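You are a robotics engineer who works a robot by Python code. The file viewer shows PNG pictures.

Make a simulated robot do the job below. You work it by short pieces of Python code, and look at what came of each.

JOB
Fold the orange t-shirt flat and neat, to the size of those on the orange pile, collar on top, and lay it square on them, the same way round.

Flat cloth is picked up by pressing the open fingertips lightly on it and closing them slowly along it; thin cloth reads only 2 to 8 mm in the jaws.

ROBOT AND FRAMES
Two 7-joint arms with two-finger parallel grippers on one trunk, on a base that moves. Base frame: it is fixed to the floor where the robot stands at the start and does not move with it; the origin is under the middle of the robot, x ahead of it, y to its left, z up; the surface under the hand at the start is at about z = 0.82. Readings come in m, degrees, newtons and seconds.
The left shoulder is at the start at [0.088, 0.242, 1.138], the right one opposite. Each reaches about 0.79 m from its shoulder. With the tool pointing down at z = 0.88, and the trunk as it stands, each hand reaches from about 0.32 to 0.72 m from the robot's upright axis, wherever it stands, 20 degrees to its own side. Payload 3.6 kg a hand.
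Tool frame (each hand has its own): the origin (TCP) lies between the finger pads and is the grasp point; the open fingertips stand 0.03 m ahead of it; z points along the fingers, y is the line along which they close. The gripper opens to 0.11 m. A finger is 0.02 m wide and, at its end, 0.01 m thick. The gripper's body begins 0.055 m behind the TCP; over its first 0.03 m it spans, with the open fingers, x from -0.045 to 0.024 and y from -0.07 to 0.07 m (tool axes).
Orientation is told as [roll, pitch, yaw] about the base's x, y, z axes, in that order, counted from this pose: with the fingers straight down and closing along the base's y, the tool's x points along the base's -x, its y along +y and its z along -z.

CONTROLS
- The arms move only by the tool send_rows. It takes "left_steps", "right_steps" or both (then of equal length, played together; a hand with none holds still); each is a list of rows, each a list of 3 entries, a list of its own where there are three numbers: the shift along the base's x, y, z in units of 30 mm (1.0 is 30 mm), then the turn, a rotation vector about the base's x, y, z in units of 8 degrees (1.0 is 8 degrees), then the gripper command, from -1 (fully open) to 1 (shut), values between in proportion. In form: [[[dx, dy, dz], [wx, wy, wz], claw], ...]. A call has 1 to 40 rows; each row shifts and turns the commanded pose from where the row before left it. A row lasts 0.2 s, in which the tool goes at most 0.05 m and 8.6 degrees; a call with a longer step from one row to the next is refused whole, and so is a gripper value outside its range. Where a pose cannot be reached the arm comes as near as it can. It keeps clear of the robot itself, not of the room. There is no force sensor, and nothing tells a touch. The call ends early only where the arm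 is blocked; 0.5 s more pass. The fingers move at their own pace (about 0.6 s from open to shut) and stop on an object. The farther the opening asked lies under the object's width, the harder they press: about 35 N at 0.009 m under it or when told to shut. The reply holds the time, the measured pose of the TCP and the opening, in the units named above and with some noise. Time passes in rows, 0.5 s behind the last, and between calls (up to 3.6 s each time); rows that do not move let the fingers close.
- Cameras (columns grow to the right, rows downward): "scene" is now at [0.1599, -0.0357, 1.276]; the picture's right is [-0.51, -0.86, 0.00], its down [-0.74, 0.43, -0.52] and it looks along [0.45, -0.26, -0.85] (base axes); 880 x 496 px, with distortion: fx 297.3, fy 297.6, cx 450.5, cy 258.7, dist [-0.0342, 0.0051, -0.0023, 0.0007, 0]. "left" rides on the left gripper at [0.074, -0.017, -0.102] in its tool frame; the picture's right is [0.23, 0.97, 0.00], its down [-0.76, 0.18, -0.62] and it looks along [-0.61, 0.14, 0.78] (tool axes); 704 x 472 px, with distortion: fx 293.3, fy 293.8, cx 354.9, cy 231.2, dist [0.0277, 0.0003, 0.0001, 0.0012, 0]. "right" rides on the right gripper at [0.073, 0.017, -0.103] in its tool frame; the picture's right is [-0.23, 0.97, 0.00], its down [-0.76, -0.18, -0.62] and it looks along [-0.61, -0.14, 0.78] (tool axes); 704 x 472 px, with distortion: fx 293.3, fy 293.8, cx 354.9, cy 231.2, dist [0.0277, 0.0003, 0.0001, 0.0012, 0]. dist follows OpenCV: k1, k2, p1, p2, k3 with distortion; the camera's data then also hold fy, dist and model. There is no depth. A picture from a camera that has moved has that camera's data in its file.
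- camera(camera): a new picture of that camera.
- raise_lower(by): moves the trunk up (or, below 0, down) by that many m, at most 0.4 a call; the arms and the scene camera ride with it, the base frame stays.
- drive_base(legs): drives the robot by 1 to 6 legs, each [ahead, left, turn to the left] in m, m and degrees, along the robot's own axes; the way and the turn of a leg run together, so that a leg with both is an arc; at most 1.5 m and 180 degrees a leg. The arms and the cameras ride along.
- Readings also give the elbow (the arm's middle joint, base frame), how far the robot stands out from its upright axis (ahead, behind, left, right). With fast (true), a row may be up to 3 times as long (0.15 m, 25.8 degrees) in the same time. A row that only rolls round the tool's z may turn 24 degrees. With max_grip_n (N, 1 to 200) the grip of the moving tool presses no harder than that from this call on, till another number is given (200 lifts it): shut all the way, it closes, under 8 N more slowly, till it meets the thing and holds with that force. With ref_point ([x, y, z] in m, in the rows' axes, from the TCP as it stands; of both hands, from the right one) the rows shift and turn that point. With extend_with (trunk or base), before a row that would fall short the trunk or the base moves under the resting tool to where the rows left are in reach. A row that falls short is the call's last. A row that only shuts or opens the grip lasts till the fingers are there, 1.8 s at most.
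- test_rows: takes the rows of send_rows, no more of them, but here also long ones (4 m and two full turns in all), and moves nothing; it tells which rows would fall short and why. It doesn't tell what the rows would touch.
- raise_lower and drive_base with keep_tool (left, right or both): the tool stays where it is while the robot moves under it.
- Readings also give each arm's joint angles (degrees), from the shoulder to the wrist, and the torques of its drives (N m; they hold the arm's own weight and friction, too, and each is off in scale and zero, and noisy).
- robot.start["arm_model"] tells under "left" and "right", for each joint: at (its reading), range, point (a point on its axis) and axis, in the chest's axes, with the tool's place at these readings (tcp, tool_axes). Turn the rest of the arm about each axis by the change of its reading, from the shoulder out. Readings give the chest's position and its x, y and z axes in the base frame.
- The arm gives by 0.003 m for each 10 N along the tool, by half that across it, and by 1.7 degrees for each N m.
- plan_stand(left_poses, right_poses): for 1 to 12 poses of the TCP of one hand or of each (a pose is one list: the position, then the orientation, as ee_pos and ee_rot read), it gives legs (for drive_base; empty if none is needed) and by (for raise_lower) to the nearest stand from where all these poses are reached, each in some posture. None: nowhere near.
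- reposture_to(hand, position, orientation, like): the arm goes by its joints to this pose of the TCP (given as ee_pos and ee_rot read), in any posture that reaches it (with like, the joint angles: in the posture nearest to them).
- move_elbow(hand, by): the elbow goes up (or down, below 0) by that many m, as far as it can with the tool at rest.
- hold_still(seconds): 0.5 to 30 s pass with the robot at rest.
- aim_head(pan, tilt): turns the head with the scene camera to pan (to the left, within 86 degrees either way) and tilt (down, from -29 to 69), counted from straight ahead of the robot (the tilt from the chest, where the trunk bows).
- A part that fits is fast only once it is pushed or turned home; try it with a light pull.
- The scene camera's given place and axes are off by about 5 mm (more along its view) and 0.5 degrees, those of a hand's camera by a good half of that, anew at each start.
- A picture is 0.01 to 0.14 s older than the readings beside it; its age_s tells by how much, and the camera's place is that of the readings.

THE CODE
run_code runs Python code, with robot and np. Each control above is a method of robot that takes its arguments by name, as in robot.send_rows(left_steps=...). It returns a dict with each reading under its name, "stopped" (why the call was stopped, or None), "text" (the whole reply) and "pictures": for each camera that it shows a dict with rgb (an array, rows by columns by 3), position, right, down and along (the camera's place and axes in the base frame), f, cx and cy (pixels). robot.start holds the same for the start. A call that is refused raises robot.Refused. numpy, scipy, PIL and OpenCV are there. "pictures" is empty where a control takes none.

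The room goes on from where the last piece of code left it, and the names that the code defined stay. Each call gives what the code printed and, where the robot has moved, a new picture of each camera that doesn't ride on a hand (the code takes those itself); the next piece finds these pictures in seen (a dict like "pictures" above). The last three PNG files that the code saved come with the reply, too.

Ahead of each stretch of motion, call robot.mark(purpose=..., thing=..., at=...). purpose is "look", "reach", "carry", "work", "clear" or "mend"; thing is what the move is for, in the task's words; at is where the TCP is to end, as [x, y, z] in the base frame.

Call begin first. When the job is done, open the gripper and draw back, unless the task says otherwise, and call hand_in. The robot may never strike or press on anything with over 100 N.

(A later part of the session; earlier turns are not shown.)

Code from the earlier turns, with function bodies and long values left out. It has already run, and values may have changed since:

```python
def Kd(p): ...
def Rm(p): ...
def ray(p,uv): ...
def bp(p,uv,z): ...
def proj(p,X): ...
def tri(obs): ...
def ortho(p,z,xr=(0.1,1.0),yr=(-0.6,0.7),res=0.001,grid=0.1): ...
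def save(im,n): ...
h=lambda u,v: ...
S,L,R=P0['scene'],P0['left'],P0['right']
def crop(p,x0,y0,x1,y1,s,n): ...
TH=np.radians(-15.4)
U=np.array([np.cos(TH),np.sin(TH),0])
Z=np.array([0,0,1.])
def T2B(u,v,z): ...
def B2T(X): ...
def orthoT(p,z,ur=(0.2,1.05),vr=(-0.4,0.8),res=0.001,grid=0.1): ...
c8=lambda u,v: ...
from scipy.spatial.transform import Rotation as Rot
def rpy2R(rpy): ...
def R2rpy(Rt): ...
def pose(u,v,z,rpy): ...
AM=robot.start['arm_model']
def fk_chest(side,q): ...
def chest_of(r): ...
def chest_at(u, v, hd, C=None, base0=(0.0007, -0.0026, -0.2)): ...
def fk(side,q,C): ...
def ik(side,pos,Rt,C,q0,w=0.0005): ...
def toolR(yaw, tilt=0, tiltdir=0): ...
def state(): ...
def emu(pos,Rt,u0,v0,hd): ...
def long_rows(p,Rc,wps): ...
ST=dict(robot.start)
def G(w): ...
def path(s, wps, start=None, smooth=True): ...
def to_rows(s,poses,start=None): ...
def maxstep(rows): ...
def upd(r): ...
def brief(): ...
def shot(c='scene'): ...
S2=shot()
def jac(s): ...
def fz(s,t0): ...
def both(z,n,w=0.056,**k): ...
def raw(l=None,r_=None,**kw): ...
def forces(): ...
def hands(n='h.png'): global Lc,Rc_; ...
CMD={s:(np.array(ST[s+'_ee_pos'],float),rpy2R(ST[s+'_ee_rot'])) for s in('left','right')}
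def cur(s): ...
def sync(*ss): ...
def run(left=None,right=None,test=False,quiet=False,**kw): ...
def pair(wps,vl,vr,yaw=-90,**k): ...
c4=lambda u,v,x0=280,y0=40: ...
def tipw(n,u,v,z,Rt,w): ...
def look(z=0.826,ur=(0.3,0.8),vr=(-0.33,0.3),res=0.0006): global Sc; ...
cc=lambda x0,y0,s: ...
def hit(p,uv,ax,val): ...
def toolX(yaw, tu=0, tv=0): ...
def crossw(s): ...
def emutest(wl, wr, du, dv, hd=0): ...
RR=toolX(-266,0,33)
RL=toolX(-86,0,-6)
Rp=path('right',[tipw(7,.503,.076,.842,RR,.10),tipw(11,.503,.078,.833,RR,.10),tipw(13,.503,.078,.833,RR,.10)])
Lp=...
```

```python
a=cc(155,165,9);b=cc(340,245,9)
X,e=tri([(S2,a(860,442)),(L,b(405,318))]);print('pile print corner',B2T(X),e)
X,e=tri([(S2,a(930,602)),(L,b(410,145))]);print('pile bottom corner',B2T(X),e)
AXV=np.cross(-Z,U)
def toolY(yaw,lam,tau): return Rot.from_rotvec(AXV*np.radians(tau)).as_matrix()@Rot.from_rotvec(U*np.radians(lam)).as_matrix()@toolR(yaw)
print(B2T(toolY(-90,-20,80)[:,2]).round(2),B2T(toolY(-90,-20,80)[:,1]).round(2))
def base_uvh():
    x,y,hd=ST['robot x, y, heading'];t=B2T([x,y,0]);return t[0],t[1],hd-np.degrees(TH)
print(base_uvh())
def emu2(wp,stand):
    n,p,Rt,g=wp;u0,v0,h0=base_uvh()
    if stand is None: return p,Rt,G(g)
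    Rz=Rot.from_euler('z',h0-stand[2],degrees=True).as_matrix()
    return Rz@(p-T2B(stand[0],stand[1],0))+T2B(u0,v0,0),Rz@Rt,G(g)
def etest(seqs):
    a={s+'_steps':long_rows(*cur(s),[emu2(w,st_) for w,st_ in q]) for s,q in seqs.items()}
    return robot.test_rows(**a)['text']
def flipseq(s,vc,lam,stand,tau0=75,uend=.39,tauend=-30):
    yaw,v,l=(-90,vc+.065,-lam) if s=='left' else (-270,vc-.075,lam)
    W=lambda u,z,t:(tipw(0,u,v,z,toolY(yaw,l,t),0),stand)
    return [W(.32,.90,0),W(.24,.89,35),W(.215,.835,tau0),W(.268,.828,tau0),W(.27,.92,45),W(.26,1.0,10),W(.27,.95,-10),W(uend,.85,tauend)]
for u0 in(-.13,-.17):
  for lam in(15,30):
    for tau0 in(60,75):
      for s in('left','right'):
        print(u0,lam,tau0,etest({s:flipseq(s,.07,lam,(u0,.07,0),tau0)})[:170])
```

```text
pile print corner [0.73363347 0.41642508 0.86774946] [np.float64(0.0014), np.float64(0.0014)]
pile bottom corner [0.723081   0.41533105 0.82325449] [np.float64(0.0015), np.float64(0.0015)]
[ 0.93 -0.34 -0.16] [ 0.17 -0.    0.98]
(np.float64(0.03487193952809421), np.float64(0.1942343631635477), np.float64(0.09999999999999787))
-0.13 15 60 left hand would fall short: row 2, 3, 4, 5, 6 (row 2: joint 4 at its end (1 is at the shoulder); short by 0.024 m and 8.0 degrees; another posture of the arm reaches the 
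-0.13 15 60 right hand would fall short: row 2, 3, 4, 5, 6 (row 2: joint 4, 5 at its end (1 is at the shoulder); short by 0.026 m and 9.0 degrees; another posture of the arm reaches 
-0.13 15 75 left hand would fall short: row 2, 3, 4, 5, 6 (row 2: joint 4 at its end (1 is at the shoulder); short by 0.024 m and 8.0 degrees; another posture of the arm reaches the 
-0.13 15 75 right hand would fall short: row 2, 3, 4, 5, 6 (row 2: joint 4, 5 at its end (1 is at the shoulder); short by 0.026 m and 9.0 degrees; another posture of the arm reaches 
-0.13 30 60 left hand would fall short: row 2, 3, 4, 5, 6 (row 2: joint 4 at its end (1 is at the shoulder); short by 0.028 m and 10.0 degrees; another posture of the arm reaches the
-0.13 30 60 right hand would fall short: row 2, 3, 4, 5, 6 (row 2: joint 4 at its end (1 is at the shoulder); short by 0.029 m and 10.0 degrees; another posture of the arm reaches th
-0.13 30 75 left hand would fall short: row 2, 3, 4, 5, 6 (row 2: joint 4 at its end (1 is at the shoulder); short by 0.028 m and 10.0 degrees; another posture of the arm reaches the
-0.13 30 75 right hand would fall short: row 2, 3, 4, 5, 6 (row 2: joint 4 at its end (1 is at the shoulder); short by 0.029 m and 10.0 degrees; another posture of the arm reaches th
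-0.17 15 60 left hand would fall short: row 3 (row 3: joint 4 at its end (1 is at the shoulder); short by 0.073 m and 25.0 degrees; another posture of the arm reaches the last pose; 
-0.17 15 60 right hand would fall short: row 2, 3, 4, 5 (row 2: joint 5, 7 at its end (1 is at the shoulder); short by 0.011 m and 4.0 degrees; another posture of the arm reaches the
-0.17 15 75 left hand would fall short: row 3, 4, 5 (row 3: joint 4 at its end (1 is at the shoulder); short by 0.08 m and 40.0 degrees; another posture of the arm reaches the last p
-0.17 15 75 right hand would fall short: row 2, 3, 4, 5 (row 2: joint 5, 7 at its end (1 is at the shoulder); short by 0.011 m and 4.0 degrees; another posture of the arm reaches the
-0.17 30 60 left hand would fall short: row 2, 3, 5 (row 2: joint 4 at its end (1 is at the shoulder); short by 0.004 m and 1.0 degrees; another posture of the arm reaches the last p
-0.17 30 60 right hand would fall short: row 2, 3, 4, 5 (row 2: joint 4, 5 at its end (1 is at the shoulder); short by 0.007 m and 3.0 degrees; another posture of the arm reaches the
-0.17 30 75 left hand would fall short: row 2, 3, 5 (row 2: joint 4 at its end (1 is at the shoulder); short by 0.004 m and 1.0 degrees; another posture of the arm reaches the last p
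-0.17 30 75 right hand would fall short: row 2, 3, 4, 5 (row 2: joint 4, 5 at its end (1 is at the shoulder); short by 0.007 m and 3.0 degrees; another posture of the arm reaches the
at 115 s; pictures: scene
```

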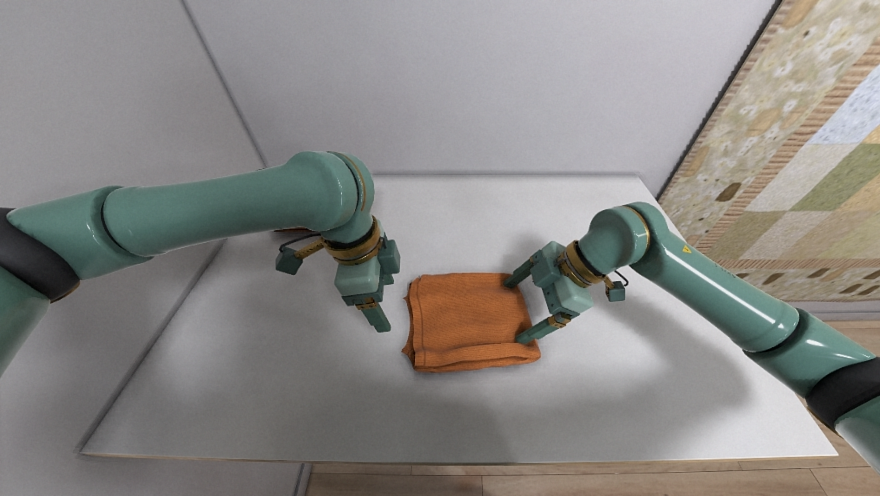

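```python
def fkf(side,q,C):
    m=AMf[side]; Rr=np.eye(3); t=np.zeros(3); pts=np.zeros((7,3));axs=np.zeros((7,3))
    d=np.radians(np.asarray(q)-m['at'])
    for i in range(7):
        p=m['p'][i];pts[i]=Rr@p+t;axs[i]=Rr@m['a'][i]
        Ri=np.eye(3)+np.sin(d[i])*m['K'][i]+(1-np.cos(d[i]))*m['K2'][i]
        t=Rr@(p-Ri@p)+t;Rr=Rr@Ri
    return C[0]+C[1]@(Rr@m['tcp']+t),C[1]@Rr@m['T'],C[0]+pts@C[1].T,axs@C[1].T
AMf={}
for s in('left','right'):
    m=AM[s];a_=np.array(m['axis'],float);a_/=np.linalg.norm(a_,axis=1)[:,None]
    K=[np.array([[0,-x[2],x[1]],[x[2],0,-x[0]],[-x[1],x[0],0]]) for x in a_]
    AMf[s]=dict(at=np.array(m['at']),p=np.array(m['point']),a=a_,K=K,K2=[k@k for k in K],tcp=np.array(m['tcp']),T=Rot.from_matrix(np.array(m['tool_axes']).T).as_matrix(),rg=np.array(m['range'],float))
def ikf(side,pos,Rt,C,q0,j3=None,lim=True,it=60):
    q=np.array(q0,float);rg=AMf[side]['rg']
    if j3 is not None:q[2]=j3
    for _ in range(it):
        p,Rq,pts,axs=fkf(side,q,C)
        e=np.r_[pos-p,0.2*Rot.from_matrix(Rt@Rq.T).as_rotvec()]
        if np.linalg.norm(e)<2e-4:break
        J=np.vstack([np.cross(axs,p-pts).T,0.2*axs.T])
        if j3 is not None:J[:,2]=0
        for k in range(3):
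            dq=np.degrees(J.T@np.linalg.solve(J@J.T+1e-4*np.eye(6),e));dq*=min(1,15/np.abs(dq).max())
            bad=((q+dq<rg[:,0])|(q+dq>rg[:,1]))&(np.abs(J).sum(0)>0)
            if not lim or not bad.any():break
            J[:,bad]=0
        q+=dq
        if lim:q=np.clip(q,rg[:,0],rg[:,1])
    return q,np.linalg.norm(e),B2T(pts[3])
wrap=lambda q:(q+180)%360-180
def sols(s,wp,stand,j3):
    C=chest_at(*stand);out=[]
    for sg in(-1,1):
        for j5 in(-120,0,120):
            q,e,el=ikf(s,wp[1],wp[2],C,[70,30,j3,90,j5,sg*80,0],j3,lim=False,it=100);q=wrap(q)
            if e<1e-3 and q[5]*sg>0 and q[3]>0 and -40<q[1]<100: out.append((q.round().astype(int).tolist(),el.round(2).tolist()));break
    return out
st1=(-.25,.07,0)
keys=[('press',.40,.835,0,st1),('pre',.215,.835,70,st1),('clamp',.268,.828,70,st1),('mid',.27,.92,40,st1),('top',.26,1.0,5,st1),('end',.35,.85,-20,st1)]
for s,yaw,v,l in(('left',-90,.135,-15),('right',-270,-.005,20)):
  for j3 in(-50,-90):
    print(s,j3)
    for k,u,z,t,st_ in keys: print('  ',k,sols(s,tipw(0,u,v,z,toolY(yaw,l,t),0),st_,j3))
st2=(.075,.2,18)
for s,yaw,v,l in(('left',-90,.57,0),('right',-270,.43,25)):
  for j3 in(-30,-90,-135):
    print(s,j3)
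    for k,u,z,t in(('start',.85,1.01,65),('end',.75,.885,58)): print('  ',k,sols(s,tipw(0,u,v,z,toolY(yaw,l,t),0),st2,j3))
```

```text
left -50
   press [([79, 4, -50, 42, 94, -108, -27], [0.14, 0.31, 1.04]), ([79, 4, -50, 42, -155, 108, 84], [0.14, 0.31, 1.04])]
   pre [([11, 26, -50, 128, -15, -65, -16], [-0.14, 0.43, 0.85]), ([11, 26, -50, 128, 129, 65, 129], [-0.14, 0.43, 0.85])]
   clamp [([20, 25, -50, 120, -10, -62, -15], [-0.1, 0.43, 0.85]), ([20, 25, -50, 120, 136, 62, 132], [-0.1, 0.43, 0.85])]
   mid [([54, 26, -50, 126, 66, -115, 8], [0.05, 0.43, 0.94]), ([54, 26, -50, 126, 169, 115, 111], [0.05, 0.43, 0.94])]
   top [([82, 22, -50, 101, 130, -139, 31], [0.13, 0.41, 1.06]), ([82, 22, -50, 101, -157, 139, 105], [0.13, 0.41, 1.06])]
   end [([88, -6, -50, 14, 112, -126, -25], [0.14, 0.26, 1.09]), ([88, -6, -50, 15, -157, 126, 67], [0.14, 0.26, 1.09])]
left -90
   press [([92, 8, -90, 42, 124, -88, -33], [0.15, 0.33, 1.09]), ([92, 8, -90, 42, -108, 88, 95], [0.15, 0.33, 1.09])]
   pre [([49, 38, -90, 128, -6, -90, 26], [-0.0, 0.48, 0.93]), ([49, 38, -90, 128, 121, 90, 153], [-0.0, 0.48, 0.93])]
   clamp [([55, 37, -90, 120, -3, -82, 27], [0.02, 0.47, 0.95]), ([55, 37, -90, 120, 130, 82, 160], [0.02, 0.47, 0.95])]
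   mid [([90, 38, -90, 126, 65, -88, 25], [0.1, 0.48, 1.09]), ([90, 38, -90, 126, -166, 88, 153], [0.1, 0.48, 1.09])]
   top [([111, 32, -90, 101, 128, -93, 7], [0.11, 0.45, 1.19]), ([111, 32, -90, 101, -107, 93, 131], [0.11, 0.45, 1.19])]
   end [([92, -7, -90, 10, 148, -119, -31], [0.14, 0.25, 1.09]), ([92, -4, -90, 15, -112, 117, 72], [0.14, 0.26, 1.09])]
right -50
   press [([77, 7, -50, 45, 99, -105, -30], [0.13, -0.19, 1.03]), ([77, 7, -50, 45, -148, 105, 84], [0.13, -0.19, 1.03])]
   pre [([13, 33, -50, 130, -12, -58, -15], [-0.13, -0.32, 0.86]), ([13, 33, -50, 130, 136, 58, 134], [-0.13, -0.32, 0.86])]
   clamp [([22, 31, -50, 121, -8, -54, -15], [-0.09, -0.32, 0.87]), ([22, 31, -50, 121, 144, 55, 136], [-0.09, -0.32, 0.87])]
   mid [([54, 33, -50, 128, 66, -103, 2], [0.04, -0.32, 0.95]), ([54, 33, -50, 128, -178, 103, 118], [0.04, -0.32, 0.95])]
   top [([81, 27, -50, 103, 127, -128, 22], [0.12, -0.29, 1.06]), ([81, 27, -50, 103, -145, 128, 111], [0.12, -0.29, 1.06])]
   end [([83, 1, -50, 27, 118, -127, -19], [0.14, -0.16, 1.06]), ([83, 1, -50, 27, -152, 127, 71], [0.14, -0.16, 1.06])]
right -90
   press [([91, 12, -90, 45, 127, -85, -37], [0.14, -0.21, 1.09]), ([91, 12, -90, 45, -102, 85, 94], [0.14, -0.21, 1.09])]
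   pre [([49, 44, -90, 130, -10, -79, 25], [-0.01, -0.37, 0.94]), ([49, 44, -90, 130, 125, 79, 160], [-0.01, -0.37, 0.94])]
   clamp [([56, 42, -90, 121, -8, -71, 25], [0.02, -0.36, 0.96]), ([56, 42, -90, 121, 133, 71, 166], [0.02, -0.36, 0.96])]
   mid [([90, 43, -90, 128, 62, -78, 18], [0.08, -0.36, 1.09]), ([90, 43, -90, 128, -162, 78, 154], [0.08, -0.36, 1.09])]
   top [([111, 36, -90, 103, 128, -87, 1], [0.1, -0.33, 1.18]), ([111, 36, -90, 103, -103, 87, 130], [0.1, -0.33, 1.18])]
   end [([92, 4, -90, 27, 149, -112, -28], [0.15, -0.17, 1.09]), ([92, 4, -90, 28, -104, 112, 79], [0.15, -0.17, 1.09])]
left -30
   start [([79, 4, -30, 44, 43, -48, -77], [0.37, 0.56, 1.05]), ([79, 4, -30, 44, -162, 48, 78], [0.37, 0.56, 1.05])]
   end [([55, 15, -30, 75, 40, -59, -65], [0.28, 0.59, 0.93]), ([55, 15, -30, 75, -172, 59, 83], [0.28, 0.59, 0.93])]
left -90
   start [([98, 14, -90, 44, 69, -29, -54], [0.36, 0.6, 1.12]), ([98, 14, -90, 44, -125, 29, 112], [0.36, 0.6, 1.12])]
   end [([85, 31, -90, 75, 43, -38, -24], [0.3, 0.67, 1.06]), ([85, 31, -90, 75, -156, 38, 136], [0.3, 0.67, 1.06])]
left -135
   start [([112, 8, -135, 44, 91, -9, -44], [0.37, 0.58, 1.18]), ([112, 8, -135, 44, -92, 9, 131], [0.37, 0.58, 1.18])]
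   end [([110, 22, -135, 75, 22, -24, 26], [0.34, 0.64, 1.16]), ([110, 22, -135, 75, -170, 24, -166], [0.34, 0.64, 1.16])]
right -30
   start [([71, -7, -30, 58, 13, -59, -36], [0.48, 0.13, 1.01]), ([71, -7, -30, 58, 161, 59, 112], [0.48, 0.13, 1.01])]
   end [([48, -9, -30, 77, 4, -65, -31], [0.41, 0.12, 0.91]), ([48, -9, -30, 77, 149, 65, 113], [0.41, 0.12, 0.91])]
right -90
   start [([96, 8, -90, 58, 40, -51, 4], [0.53, 0.08, 1.11]), ([96, 8, -90, 58, -167, 51, 157], [0.53, 0.08, 1.11])]
   end [([82, 11, -90, 77, 30, -66, 22], [0.52, 0.06, 1.04]), ([82, 11, -90, 77, 174, 66, 166], [0.52, 0.06, 1.04])]
right -135
   start [([117, -1, -135, 58, 51, -35, 33], [0.52, 0.12, 1.2]), ([117, -1, -135, 58, -147, 35, -165], [0.52, 0.12, 1.2])]
   end [([110, 0, -135, 77, 41, -52, 58], [0.52, 0.11, 1.17]), ([110, 0, -135, 77, -167, 52, -150], [0.52, 0.11, 1.17])]
at 115 s; pictures: none, as the robot has not moved
```

```python
u0,v0,h0=base_uvh()
def ps(lp,rp=None):
    r=robot.plan_stand(left_poses=lp,right_poses=rp) if rp else robot.plan_stand(left_poses=lp)
    if r.get('legs') is None: return None
    lg=r['legs']
    if not lg: return 'here',r['by']
    return round(u0+lg[0][0],3),round(v0+lg[0][1],3),[l[2] for l in lg],r['by']
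def posew(wp): return list(map(float,wp[1]))+list(map(float,R2rpy(wp[2])))
print('beyond wall',ps([pose(1.5,0,1.0,[0,0,-15])]))
print('left wall',ps([pose(0,1.3,1.0,[0,0,-15])]))
for ub in(.0,-.1,-.2,-.35):
    lp=[posew(tipw(0,ub+.25,.15,.83,toolY(-90,-15,80),0)),posew(tipw(0,ub+.3,.15,1.0,toolY(-90,-15,40),0))]
    rp=[posew(tipw(0,ub+.25,0,.83,toolY(-270,20,80),0)),posew(tipw(0,ub+.3,0,1.0,toolY(-270,20,40),0))]
    print(ub,ps(lp,rp))
save(np.hstack([np.clip(Lc['rgb']*1.4,0,255).astype(np.uint8),Rc_['rgb']]),'h.png')
for q in[(80,255),(30,295),(8,175),(0,300)]: print(q,B2T(bp(Lc,q,0)).round(2))
```

```text
beyond wall None
left wall None
0.0 (np.float64(-0.115), np.float64(0.119), [0.0], 0.1)
-0.1 (np.float64(-0.265), np.float64(0.194), [0.0], 0.0)
-0.2 (np.float64(-0.34), np.float64(0.194), [0.0], 0.1)
-0.35 (np.float64(-0.04), np.float64(0.044), [0.0, 15.0], -0.2)
(80, 255) [-0.62 -1.22  0.  ]
(30, 295) [-1.04 -1.76  0.  ]
(8, 175) [-0.72 -0.72  0.  ]
(0, 300) [-1.24 -1.89  0.  ]
at 115 s; pictures: scene, h.png
```

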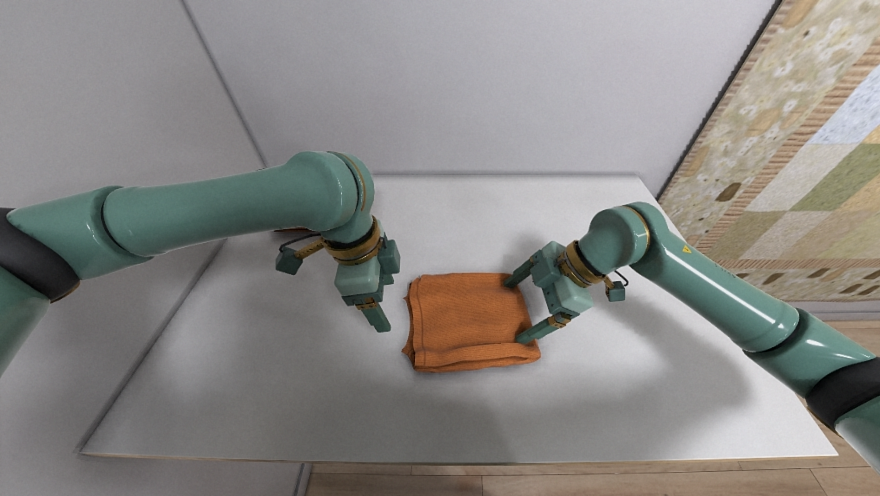

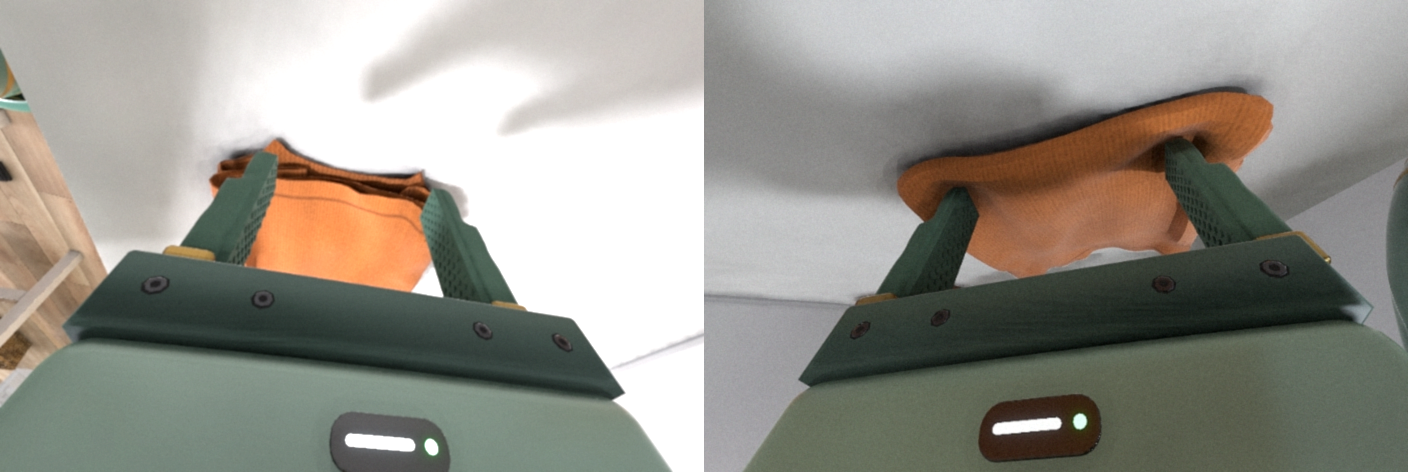

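```python
robot.mark(purpose="reach",thing="folded orange t-shirt",at=list(map(float,T2B(.48,.222,.86))))
RL=toolX(-87,0,-10);RR=toolX(-267,0,18)
Lp=path('left',[tipw(6,.482,.232,.872,RL,0),tipw(11,.48,.222,.845,RL,0)])
Rp=path('right',[tipw(3,.503,.078,.862,toolX(-266,0,30),.10),tipw(8,.492,.098,.868,toolX(-267,0,20),0),tipw(11,.49,.102,.848,RR,0)])
Ld=path('left',[tipw(3,.48,.222,.828,RL,0),tipw(16,.313,.222,.828,toolX(-90,0,-10),0)],start=(Lp[-1][0],Lp[-1][1],0))
Rd=path('right',[tipw(3,.49,.102,.831,RR,0),tipw(16,.314,.102,.831,toolX(-270,0,18),0)],start=(Rp[-1][0],Rp[-1][1],0))
if run(Lp+Ld,Rp+Rd,test=True):
    run(Lp,Rp,quiet=True)
    T0={s:np.array(ST[s+'_joint torques']) for s in('left','right')}
    run(path('left',[tipw(3,.48,.222,.828,RL,0)]),path('right',[tipw(3,.49,.102,.831,RR,0)]),quiet=True);forces()
    print([round(ST[s+'_ee_pos'][2]-CMD[s][0][2],4) for s in('left','right')]);look(0.84,(0.25,0.7),(-0.05,0.38),0.0005)
```

```text
{'left_steps': (0.0192, 0.91), 'right_steps': (0.0203, 2.28)} right hand would fall short: row 25, 26 (row 25: joint 4 at its end (1 is at the shoulder); short by 0.007 m and 0.0 degrees; the last pose is in reach with the trunk moved by 0.05 m; with extend_with the robot looks for a place from which the rows are in reach)
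at 115 s; pictures: scene
```

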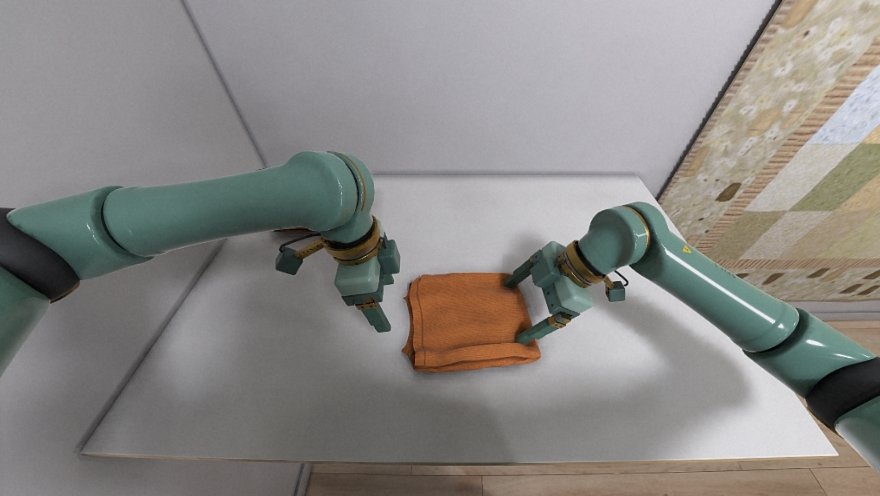

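```python
RL=toolX(-87,0,-12);RR=toolX(-267,0,16)
Lp=path('left',[tipw(6,.491,.232,.872,RL,0),tipw(11,.492,.222,.845,RL,0)])
Rp=path('right',[tipw(3,.503,.078,.862,toolX(-266,0,30),.10),tipw(8,.502,.098,.868,toolX(-267,0,19),0),tipw(11,.502,.102,.848,RR,0)])
Ld=path('left',[tipw(3,.492,.222,.828,RL,0),tipw(16,.325,.222,.828,toolX(-90,0,-12),0)],start=(Lp[-1][0],Lp[-1][1],0))
Rd=path('right',[tipw(3,.502,.102,.831,RR,0),tipw(16,.326,.102,.831,toolX(-270,0,16),0)],start=(Rp[-1][0],Rp[-1][1],0))
if run(Lp+Ld,Rp+Rd,test=True):
    run(Lp,Rp,quiet=True)
    T0={s:np.array(ST[s+'_joint torques']) for s in('left','right')}
    run(path('left',[tipw(3,.492,.222,.828,RL,0)]),path('right',[tipw(3,.502,.102,.831,RR,0)]),quiet=True);forces()
    print([round(ST[s+'_ee_pos'][2]-CMD[s][0][2],4) for s in('left','right')]);look(0.84,(0.25,0.7),(-0.05,0.38),0.0005)
```

```text
{'left_steps': (0.0192, 1.34), 'right_steps': (0.0203, 2.5)} right hand would fall short: row 27 (row 27: joint 4 at its end (1 is at the shoulder); short by 0.004 m and 0.0 degrees; the last pose is in reach with the trunk moved by 0.05 m; with extend_with the robot looks for a place from which the rows are in reach)
at 115 s; pictures: scene
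```

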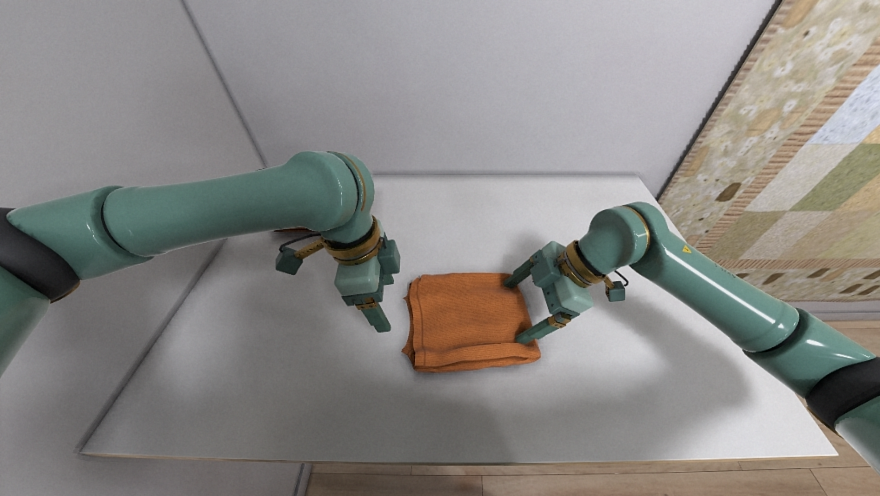

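```python
RL=toolY(-87,-12,-10);RR=toolY(-267,16,-10)
Lp=path('left',[tipw(6,.487,.232,.872,RL,0),tipw(11,.486,.222,.845,RL,0)])
Rp=path('right',[tipw(3,.503,.078,.862,toolX(-266,0,30),.10),tipw(8,.497,.098,.868,toolY(-267,19,-7),0),tipw(11,.496,.102,.848,RR,0)])
Ld=path('left',[tipw(3,.486,.222,.828,RL,0),tipw(16,.319,.222,.828,toolY(-90,-12,-10),0),tipw(20,.319,.222,.88,toolY(-90,-12,-10),0)],start=(Lp[-1][0],Lp[-1][1],0))
Rd=path('right',[tipw(3,.496,.102,.831,RR,0),tipw(16,.320,.102,.831,toolY(-270,16,-10),0),tipw(20,.320,.102,.88,toolY(-270,16,-10),0)],start=(Rp[-1][0],Rp[-1][1],0))
if run(Lp+Ld,Rp+Rd,test=True):
    run(Lp,Rp,quiet=True)
    T0={s:np.array(ST[s+'_joint torques']) for s in('left','right')}
    run(Ld[:3],Rd[:3],quiet=True);forces()
    print([round(ST[s+'_ee_pos'][2]-CMD[s][0][2],4) for s in('left','right')]);look(0.84,(0.25,0.7),(-0.05,0.38),0.0005)
```

```text
{'left_steps': (0.0192, 2.55), 'right_steps': (0.0203, 3.01)} every row is in reach
[([0.4916, 0.2284, 0.8578], 3.3, 0.0), ([0.5011, 0.0935, 0.8615], 6.2, 0.0)] 118.9
[np.float64(0.0009), np.float64(0.0021)]
at 119 s; pictures: scene, h.png, os.png
```

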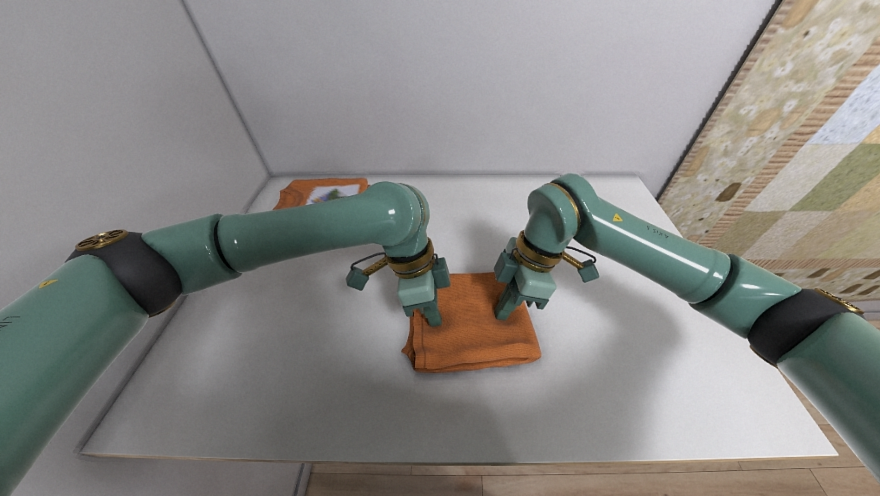

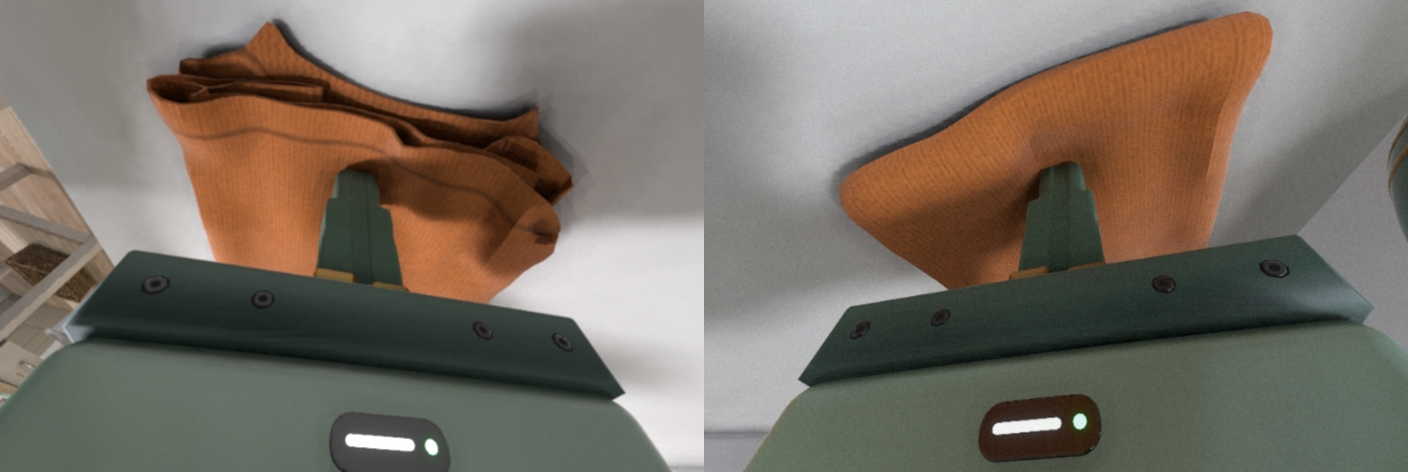

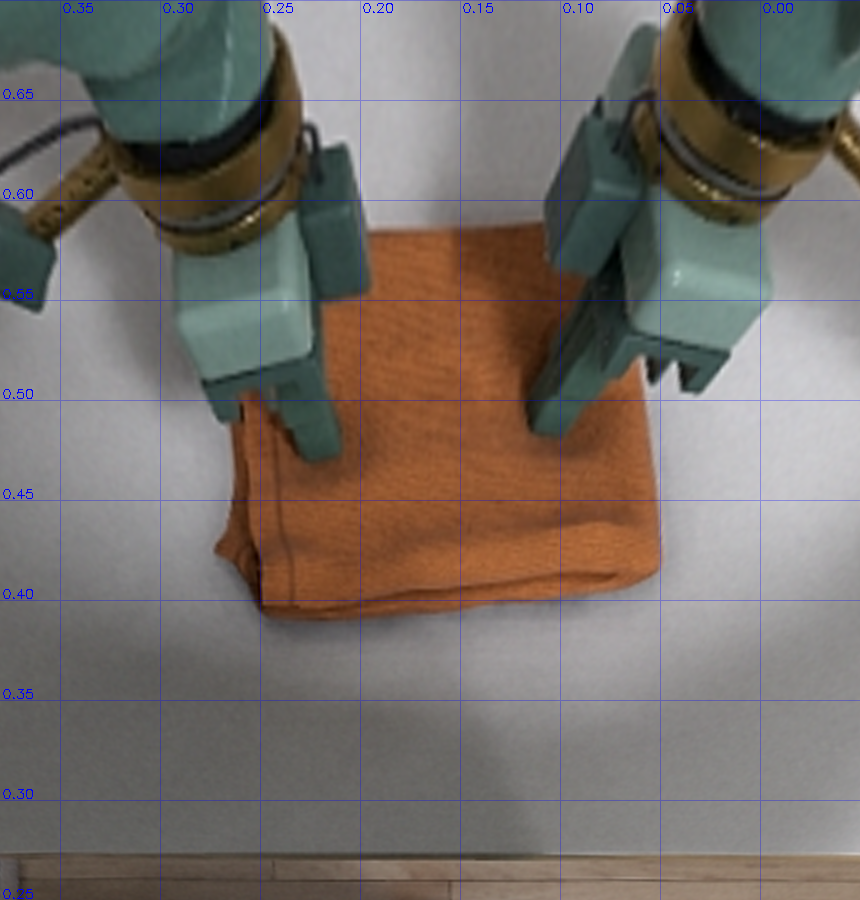

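```python
robot.mark(purpose="carry",thing="folded orange t-shirt: slide it over the table's edge for a flat grip",at=list(map(float,T2B(.324,.228,.857))))
run(Ld[3:16],Rd[3:16]);look(0.832,(0.18,0.55),(-0.05,0.38),0.0005)
```

```text
left uvz [0.3245 0.2282 0.8564] rpy [-10.2, -12.0, -103.5] w 0.0 q [80.4, 27.8, -92.5, 131.4, 103.4, -94.3, 42.3] elb [0.397 0.554 1.036]
right uvz [0.3255 0.0944 0.8604] rpy [10.4, -15.8, 71.7] w 0.0 q [55.3, 41.2, -66.3, 138.8, -145.5, 112.7, 142.0] elb [ 0.31  -0.234  0.966]
t 122.6 stopped None
at 123 s; pictures: scene, h.png, os.png
```

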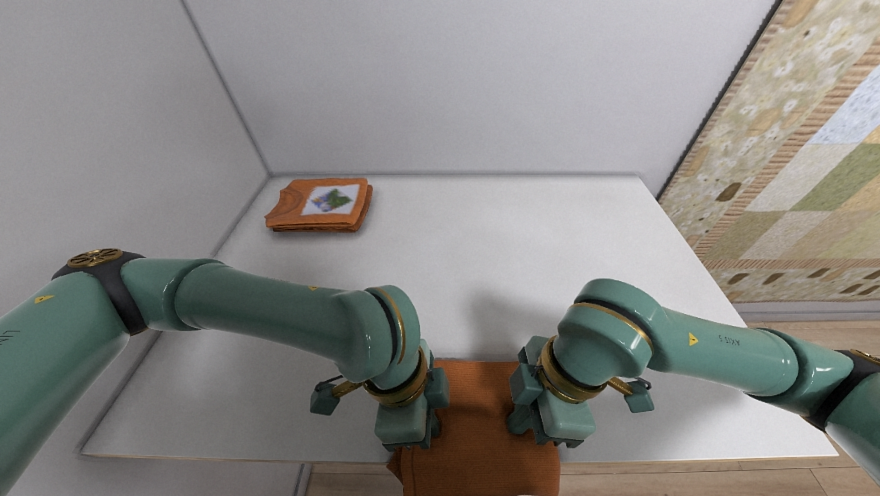

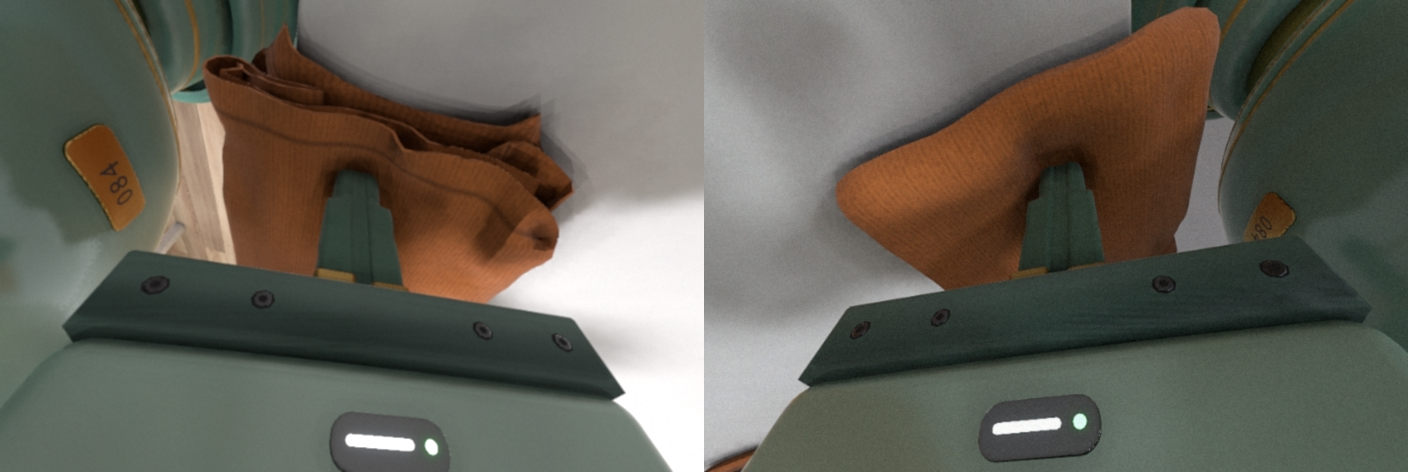

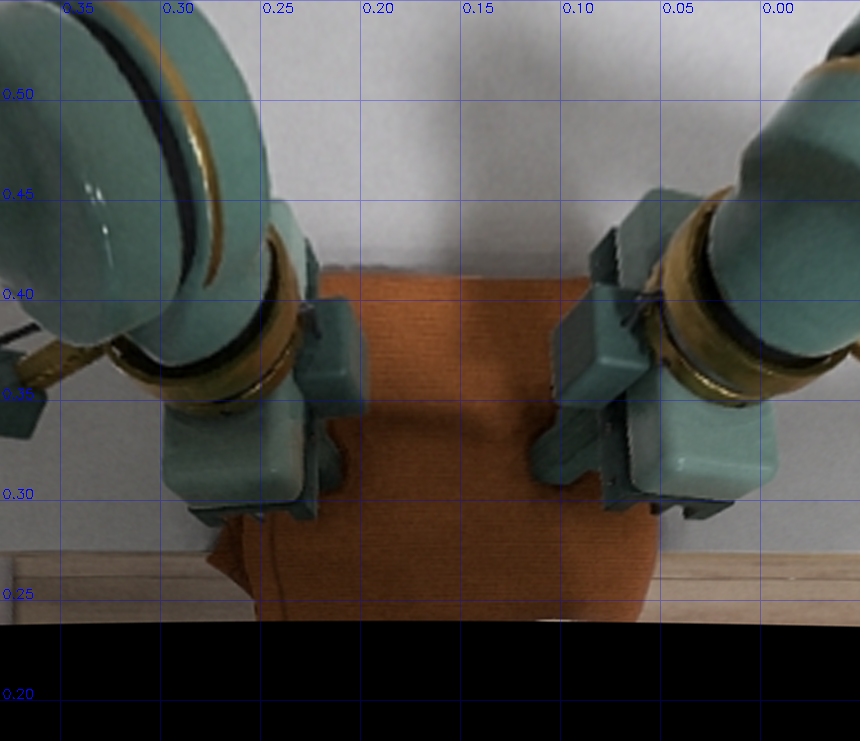

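```python
for o in([(Lc,(147,205)),(Rc_,(568,192))],[(Lc,(118,232)),(Rc_,(592,215))]):
    X,e=tri(o);print('plate',B2T(X).round(3),e)
S6=Sc
crop(S6,250,165,400,245,9,'c0.png')
robot.mark(purpose="reach",thing="folded orange t-shirt: its overhanging edge",at=list(map(float,T2B(.24,.225,.835))))
run(path('left',[tipw(5,.319,.232,.90,toolY(-90,-12,-10),.04)]),path('right',[tipw(5,.322,.09,.90,toolY(-270,16,-10),.04)]),quiet=True)
r=robot.drive_base(legs=[[-0.28,-0.035,0]]);upd(r);sync();brief();print(base_uvh(),ST['stands out'])
look(0.832,(0.18,0.55),(-0.05,0.38),0.0005)
```

```text
plate [0.194 0.161 0.837] [np.float64(0.0023), np.float64(0.0023)]
plate [0.194 0.16  0.859] [np.float64(0.0008), np.float64(0.0008)]
left uvz [0.0427 0.2038 0.9285] rpy [-10.2, -11.7, -103.7] w 0.04 q [91.3, 29.1, -87.3, 136.1, 118.0, -96.4, 46.5] elb [0.132 0.526 1.092]
right uvz [0.0446 0.0474 0.9288] rpy [10.3, -15.9, 71.2] w 0.04 q [63.1, 41.6, -58.2, 143.1, -135.8, 120.6, 143.4] elb [ 0.048 -0.271  0.997]
t 126.7 stopped None
(np.float64(-0.24026171557489795), np.float64(0.15942097738066605), np.float64(-0.5000000000000018)) [0.44, 0.32, 0.43, 0.5]
at 127 s; pictures: scene, c0.png, h.png, os.png
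```

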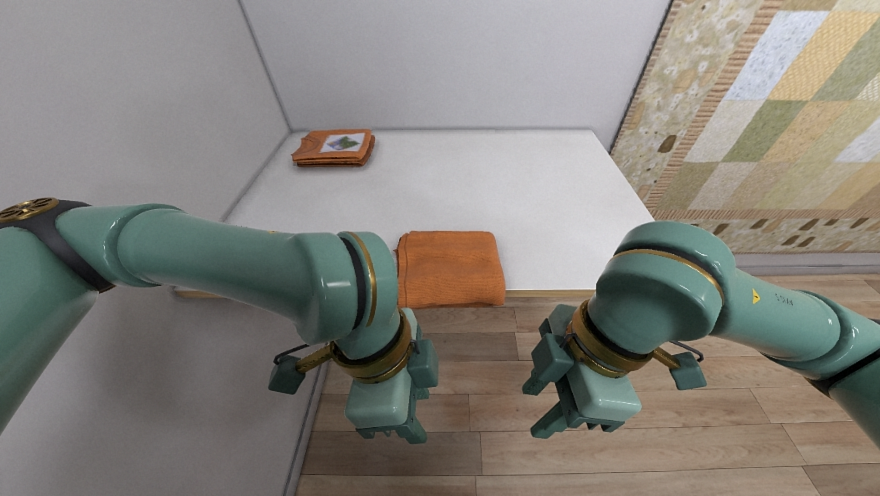

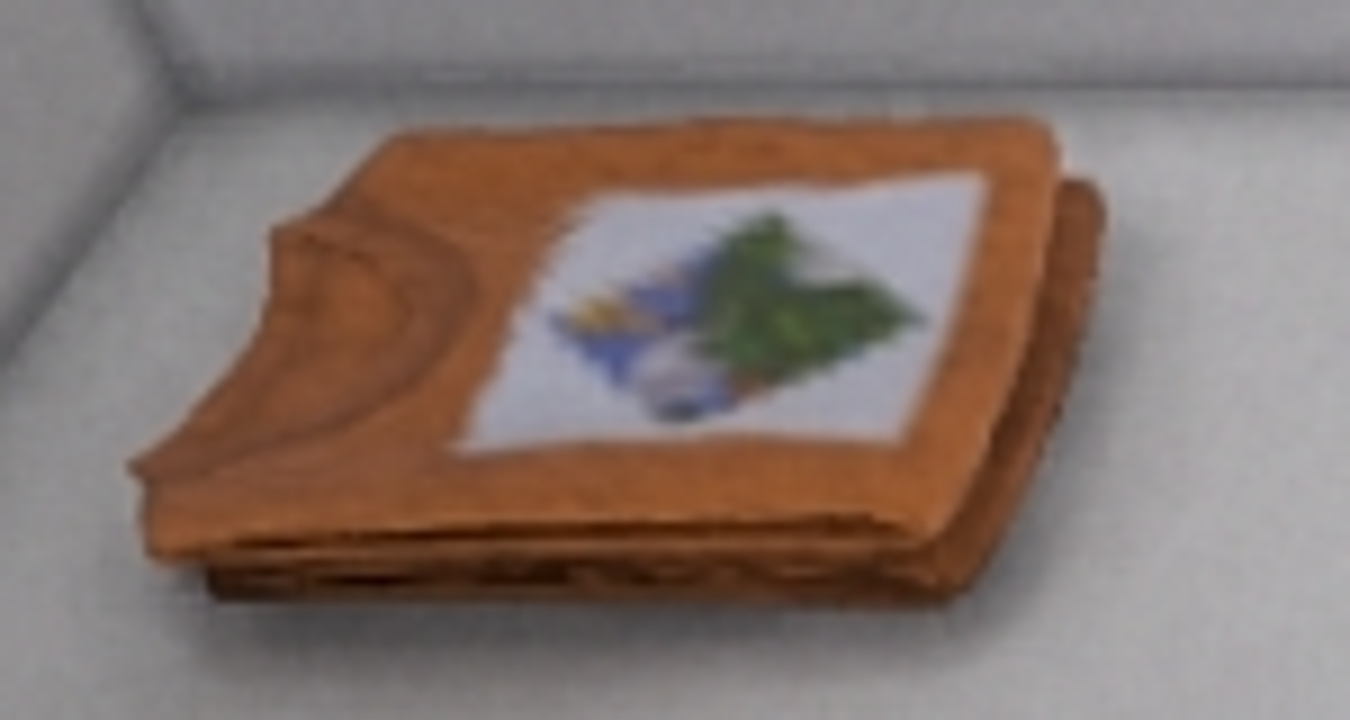

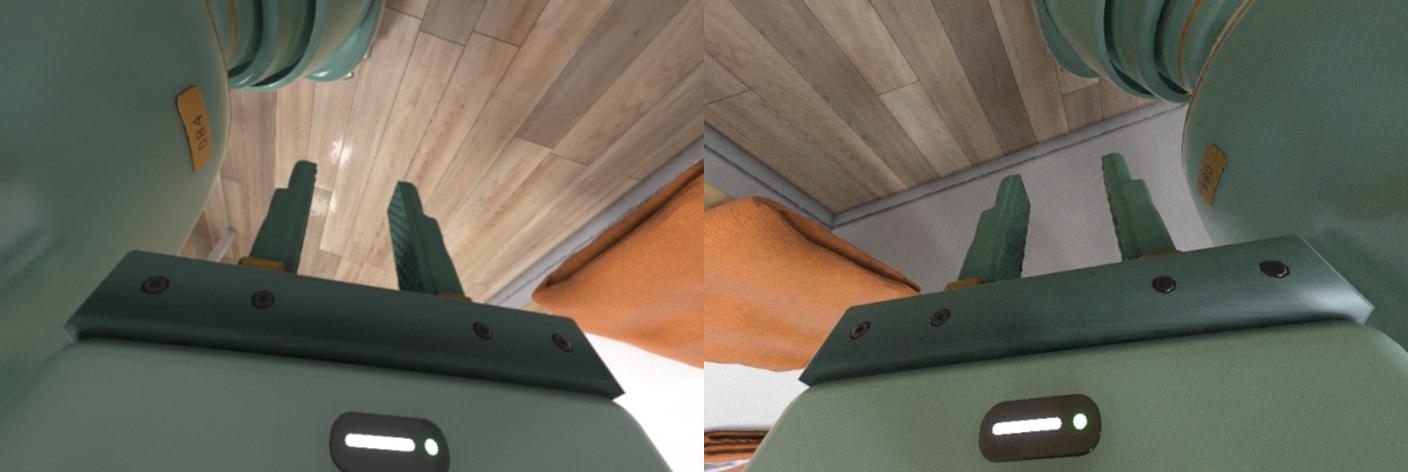

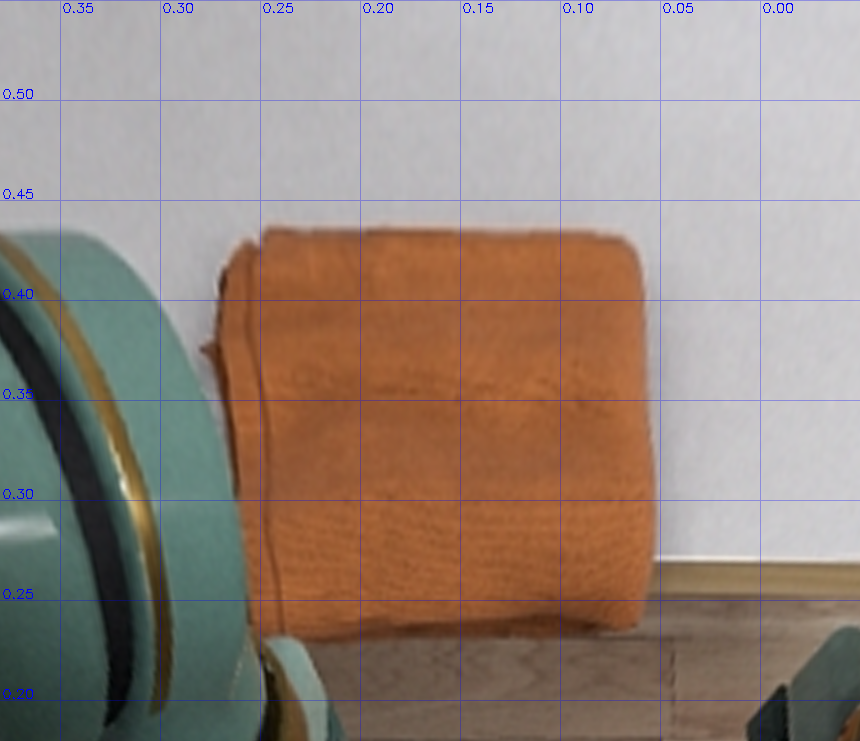

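```python
S7=Sc
a=cc(155,165,9);b=cc(250,165,9)
for k,(p,q) in {'print near-collar':((435,457),(455,453)),'print near-fold':((860,442),(903,440)),'print far-fold':((1037,177),(988,174)),'print far-collar':((655,203),(590,197)),'collar near':((130,472),(127,466)),'collar far':((340,240),(272,234)),'far-left corner':((490,140),(395,135)),'near-left':((120,552),(152,556)),'fold near':((885,545),(935,537)),'fold far':((1122,128),(1048,124)),'low near-right':((930,602),(950,602)),'low near-left':((220,598),(218,598)),'low far-right':((1185,187),(1097,184))}.items():
    X,e=tri([(S2,a(*p)),(S6,b(*q))]);print(k,B2T(X).round(4),e[0])
C=chest_of(ST)
for tip,tau in(((.17,.075,.88),70),((.195,.085,.84),80)):
    wp=tipw(0,*tip,toolY(-270,20,tau),0)
    q1,e,el=ikf('right',wp[1],wp[2],C,[45,44,-75,130,-10,-79,25],-75);print(q1.round(),e,el.round(2))
    q0=np.array(ST['right_joint angles'])
    for t in np.linspace(0,1,9):
        p,Rq,pts,_=fkf('right',q0+t*(q1-q0),C);print('  ',B2T(p+0.03*Rq[:,2]).round(3),B2T(Rq[:,2]).round(2),B2T(pts[5]).round(2))
```

```text
print near-collar [0.7342 0.5323 0.8623] 0.0007
print near-fold [0.733  0.4174 0.8675] 0.0004
print far-fold [0.8483 0.4203 0.867 ] 0.0003
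print far-collar [0.8463 0.5331 0.861 ] 0.0006
collar near [0.7372 0.6209 0.8554] 0.0011
collar far [0.8324 0.6189 0.859 ] 0.0007
far-left corner [0.8794 0.6007 0.8601] 0.0004
near-left [0.7022 0.5986 0.8577] 0.0
fold near [0.7111 0.4079 0.8538] 0.0013
fold far [0.8802 0.4108 0.862 ] 0.0004
low near-right [0.7173 0.4118 0.8277] 0.0004
low near-left [0.7148 0.599  0.8314] 0.0005
low far-right [0.8807 0.4008 0.8416] 0.0003
[ 32.  45. -75. 144. -10. -82.  10.] 7.535135774364626e-06 [-0.07 -0.28  0.92]
   [0.04  0.056 0.901] [-0.16  0.28 -0.95] [ 0.08 -0.01  1.11]
   [0.005 0.113 0.911] [-0.3   0.53 -0.79] [ 0.07 -0.    1.09]
   [-0.025  0.164  0.95 ] [-0.4   0.76 -0.51] [ 0.06 -0.    1.06]
   [-0.028  0.199  1.006] [-0.37  0.91 -0.16] [ 0.05 -0.    1.04]
   [0.005 0.213 1.053] [-0.17  0.97  0.15] [ 0.04 -0.    1.02]
   [0.066 0.206 1.066] [0.17 0.94 0.3 ] [ 0.03 -0.    1.  ]
   [0.13  0.178 1.034] [0.54 0.81 0.24] [ 0.01 -0.    0.98]
   [0.17  0.133 0.963] [ 0.8   0.61 -0.01] [-0.01 -0.    0.97]
   [0.17  0.075 0.88 ] [ 0.88  0.34 -0.32] [-0.02 -0.    0.95]
[ 27.  42. -75. 128. -34. -68.  15.] 1.7922449663563165e-05 [-0.08 -0.27  0.9 ]
   [0.04  0.056 0.901] [-0.16  0.28 -0.95] [ 0.08 -0.01  1.11]
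   [0.019 0.111 0.901] [-0.27  0.52 -0.81] [ 0.08 -0.    1.08]
   [0.004 0.164 0.923] [-0.34  0.74 -0.58] [0.08 0.   1.05]
   [0.007 0.203 0.957] [-0.3   0.91 -0.28] [0.07 0.   1.02]
   [0.037 0.223 0.988] [-0.13  0.99 -0.  ] [0.06 0.   0.99]
   [0.089 0.22  0.996] [0.17 0.97 0.17] [0.05 0.01 0.96]
   [0.146 0.194 0.971] [0.5  0.85 0.19] [0.04 0.01 0.93]
   [0.186 0.147 0.913] [0.78 0.63 0.05] [0.02 0.01 0.9 ]
   [0.195 0.085 0.84 ] [ 0.93  0.34 -0.16] [-0.01  0.01  0.88]
at 127 s; pictures: none, as the robot has not moved
```

```python
CL=lambda tau:toolY(-90,-12,tau)
CR=lambda tau:toolY(-270,20,tau)
Lp=path('left',[tipw(8,.135,.25,.875,toolY(-90,-14,35),.06),tipw(16,.20,.255,.838,toolY(-90,-14,80),.075)])
if run(Lp,None,test=True):
    run(Lp,None)
    wp=tipw(0,.195,.088,.84,CR(80),0)
    try:
        r=robot.reposture_to(hand='right',position=list(map(float,wp[1])),orientation=list(map(float,R2rpy(wp[2]))),like=[35,43,-80,128,-25,-72,18]);upd(r);sync('right');brief()
    except robot.Refused as e: print('refused',e)
    look(0.832,(0.18,0.55),(-0.05,0.38),0.0005)
```

```text
{'left_steps': (0.0163, 7.48)} left hand would fall short: row 5, 6, 7, 8, 9, 10, 11, 12, 13, 14 (row 5: joint 4 at its end (1 is at the shoulder); short by 0.011 m and 5.0 degrees; another posture of the arm reaches the last pose; with extend_with the robot looks for a place from which the rows are in reach)
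at 127 s; pictures: scene
```

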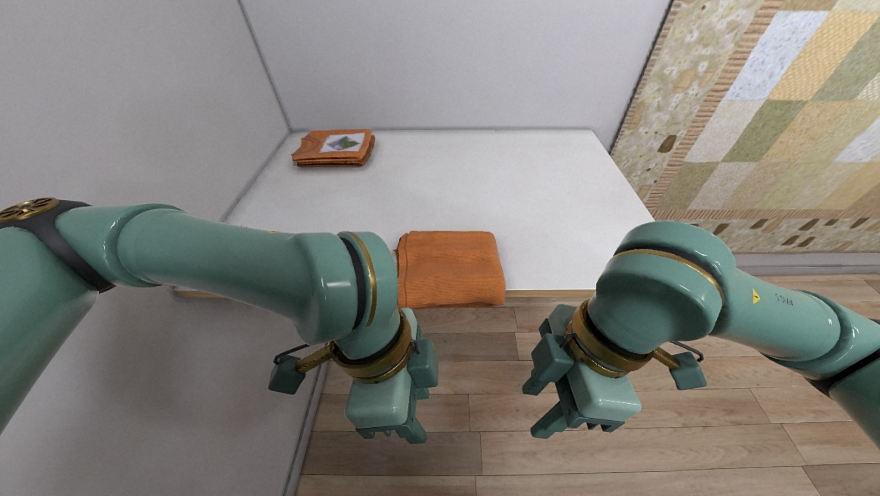

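```python
Lp=path('left',[tipw(8,.165,.235,.83,toolY(-90,-14,33),.06),tipw(17,.20,.255,.832,toolY(-90,-14,80),.075)])
if run(Lp,None,test=True):
    run(Lp,None)
    wp=tipw(0,.195,.088,.84,CR(80),0)
    try:
        r=robot.reposture_to(hand='right',position=list(map(float,wp[1])),orientation=list(map(float,R2rpy(wp[2]))),like=[35,43,-80,128,-25,-72,18]);upd(r);sync('right');brief()
    except robot.Refused as e: print('refused',e)
    look(0.832,(0.18,0.55),(-0.05,0.38),0.0005)
```

```text
{'left_steps': (0.0238, 7.13)} every row is in reach
left uvz [0.172  0.262  0.8367] rpy [80.3, -2.3, -119.4] w 0.0751 q [60.9, 39.3, -114.5, 127.4, -14.6, -105.3, 49.4] elb [0.039 0.578 0.964]
right uvz [0.0456 0.0476 0.9284] rpy [10.3, -15.9, 71.2] w 0.04 q [63.0, 41.6, -58.3, 143.1, -135.8, 120.5, 143.4] elb [ 0.048 -0.271  0.998]
t 131.4 stopped None
left uvz [0.1721 0.2617 0.8371] rpy [80.3, -2.3, -119.4] w 0.0751 q [60.9, 39.3, -114.5, 127.5, -14.5, -105.3, 49.4] elb [0.04  0.579 0.963]
right uvz [0.1675 0.0777 0.8452] rpy [-80.5, -3.4, 94.2] w 0.04 q [30.8, 41.9, -79.6, 128.3, -32.8, -71.8, 18.2] elb [-0.068 -0.269  0.904]
t 135.5 stopped None
at 136 s; pictures: scene, h.png, os.png
```

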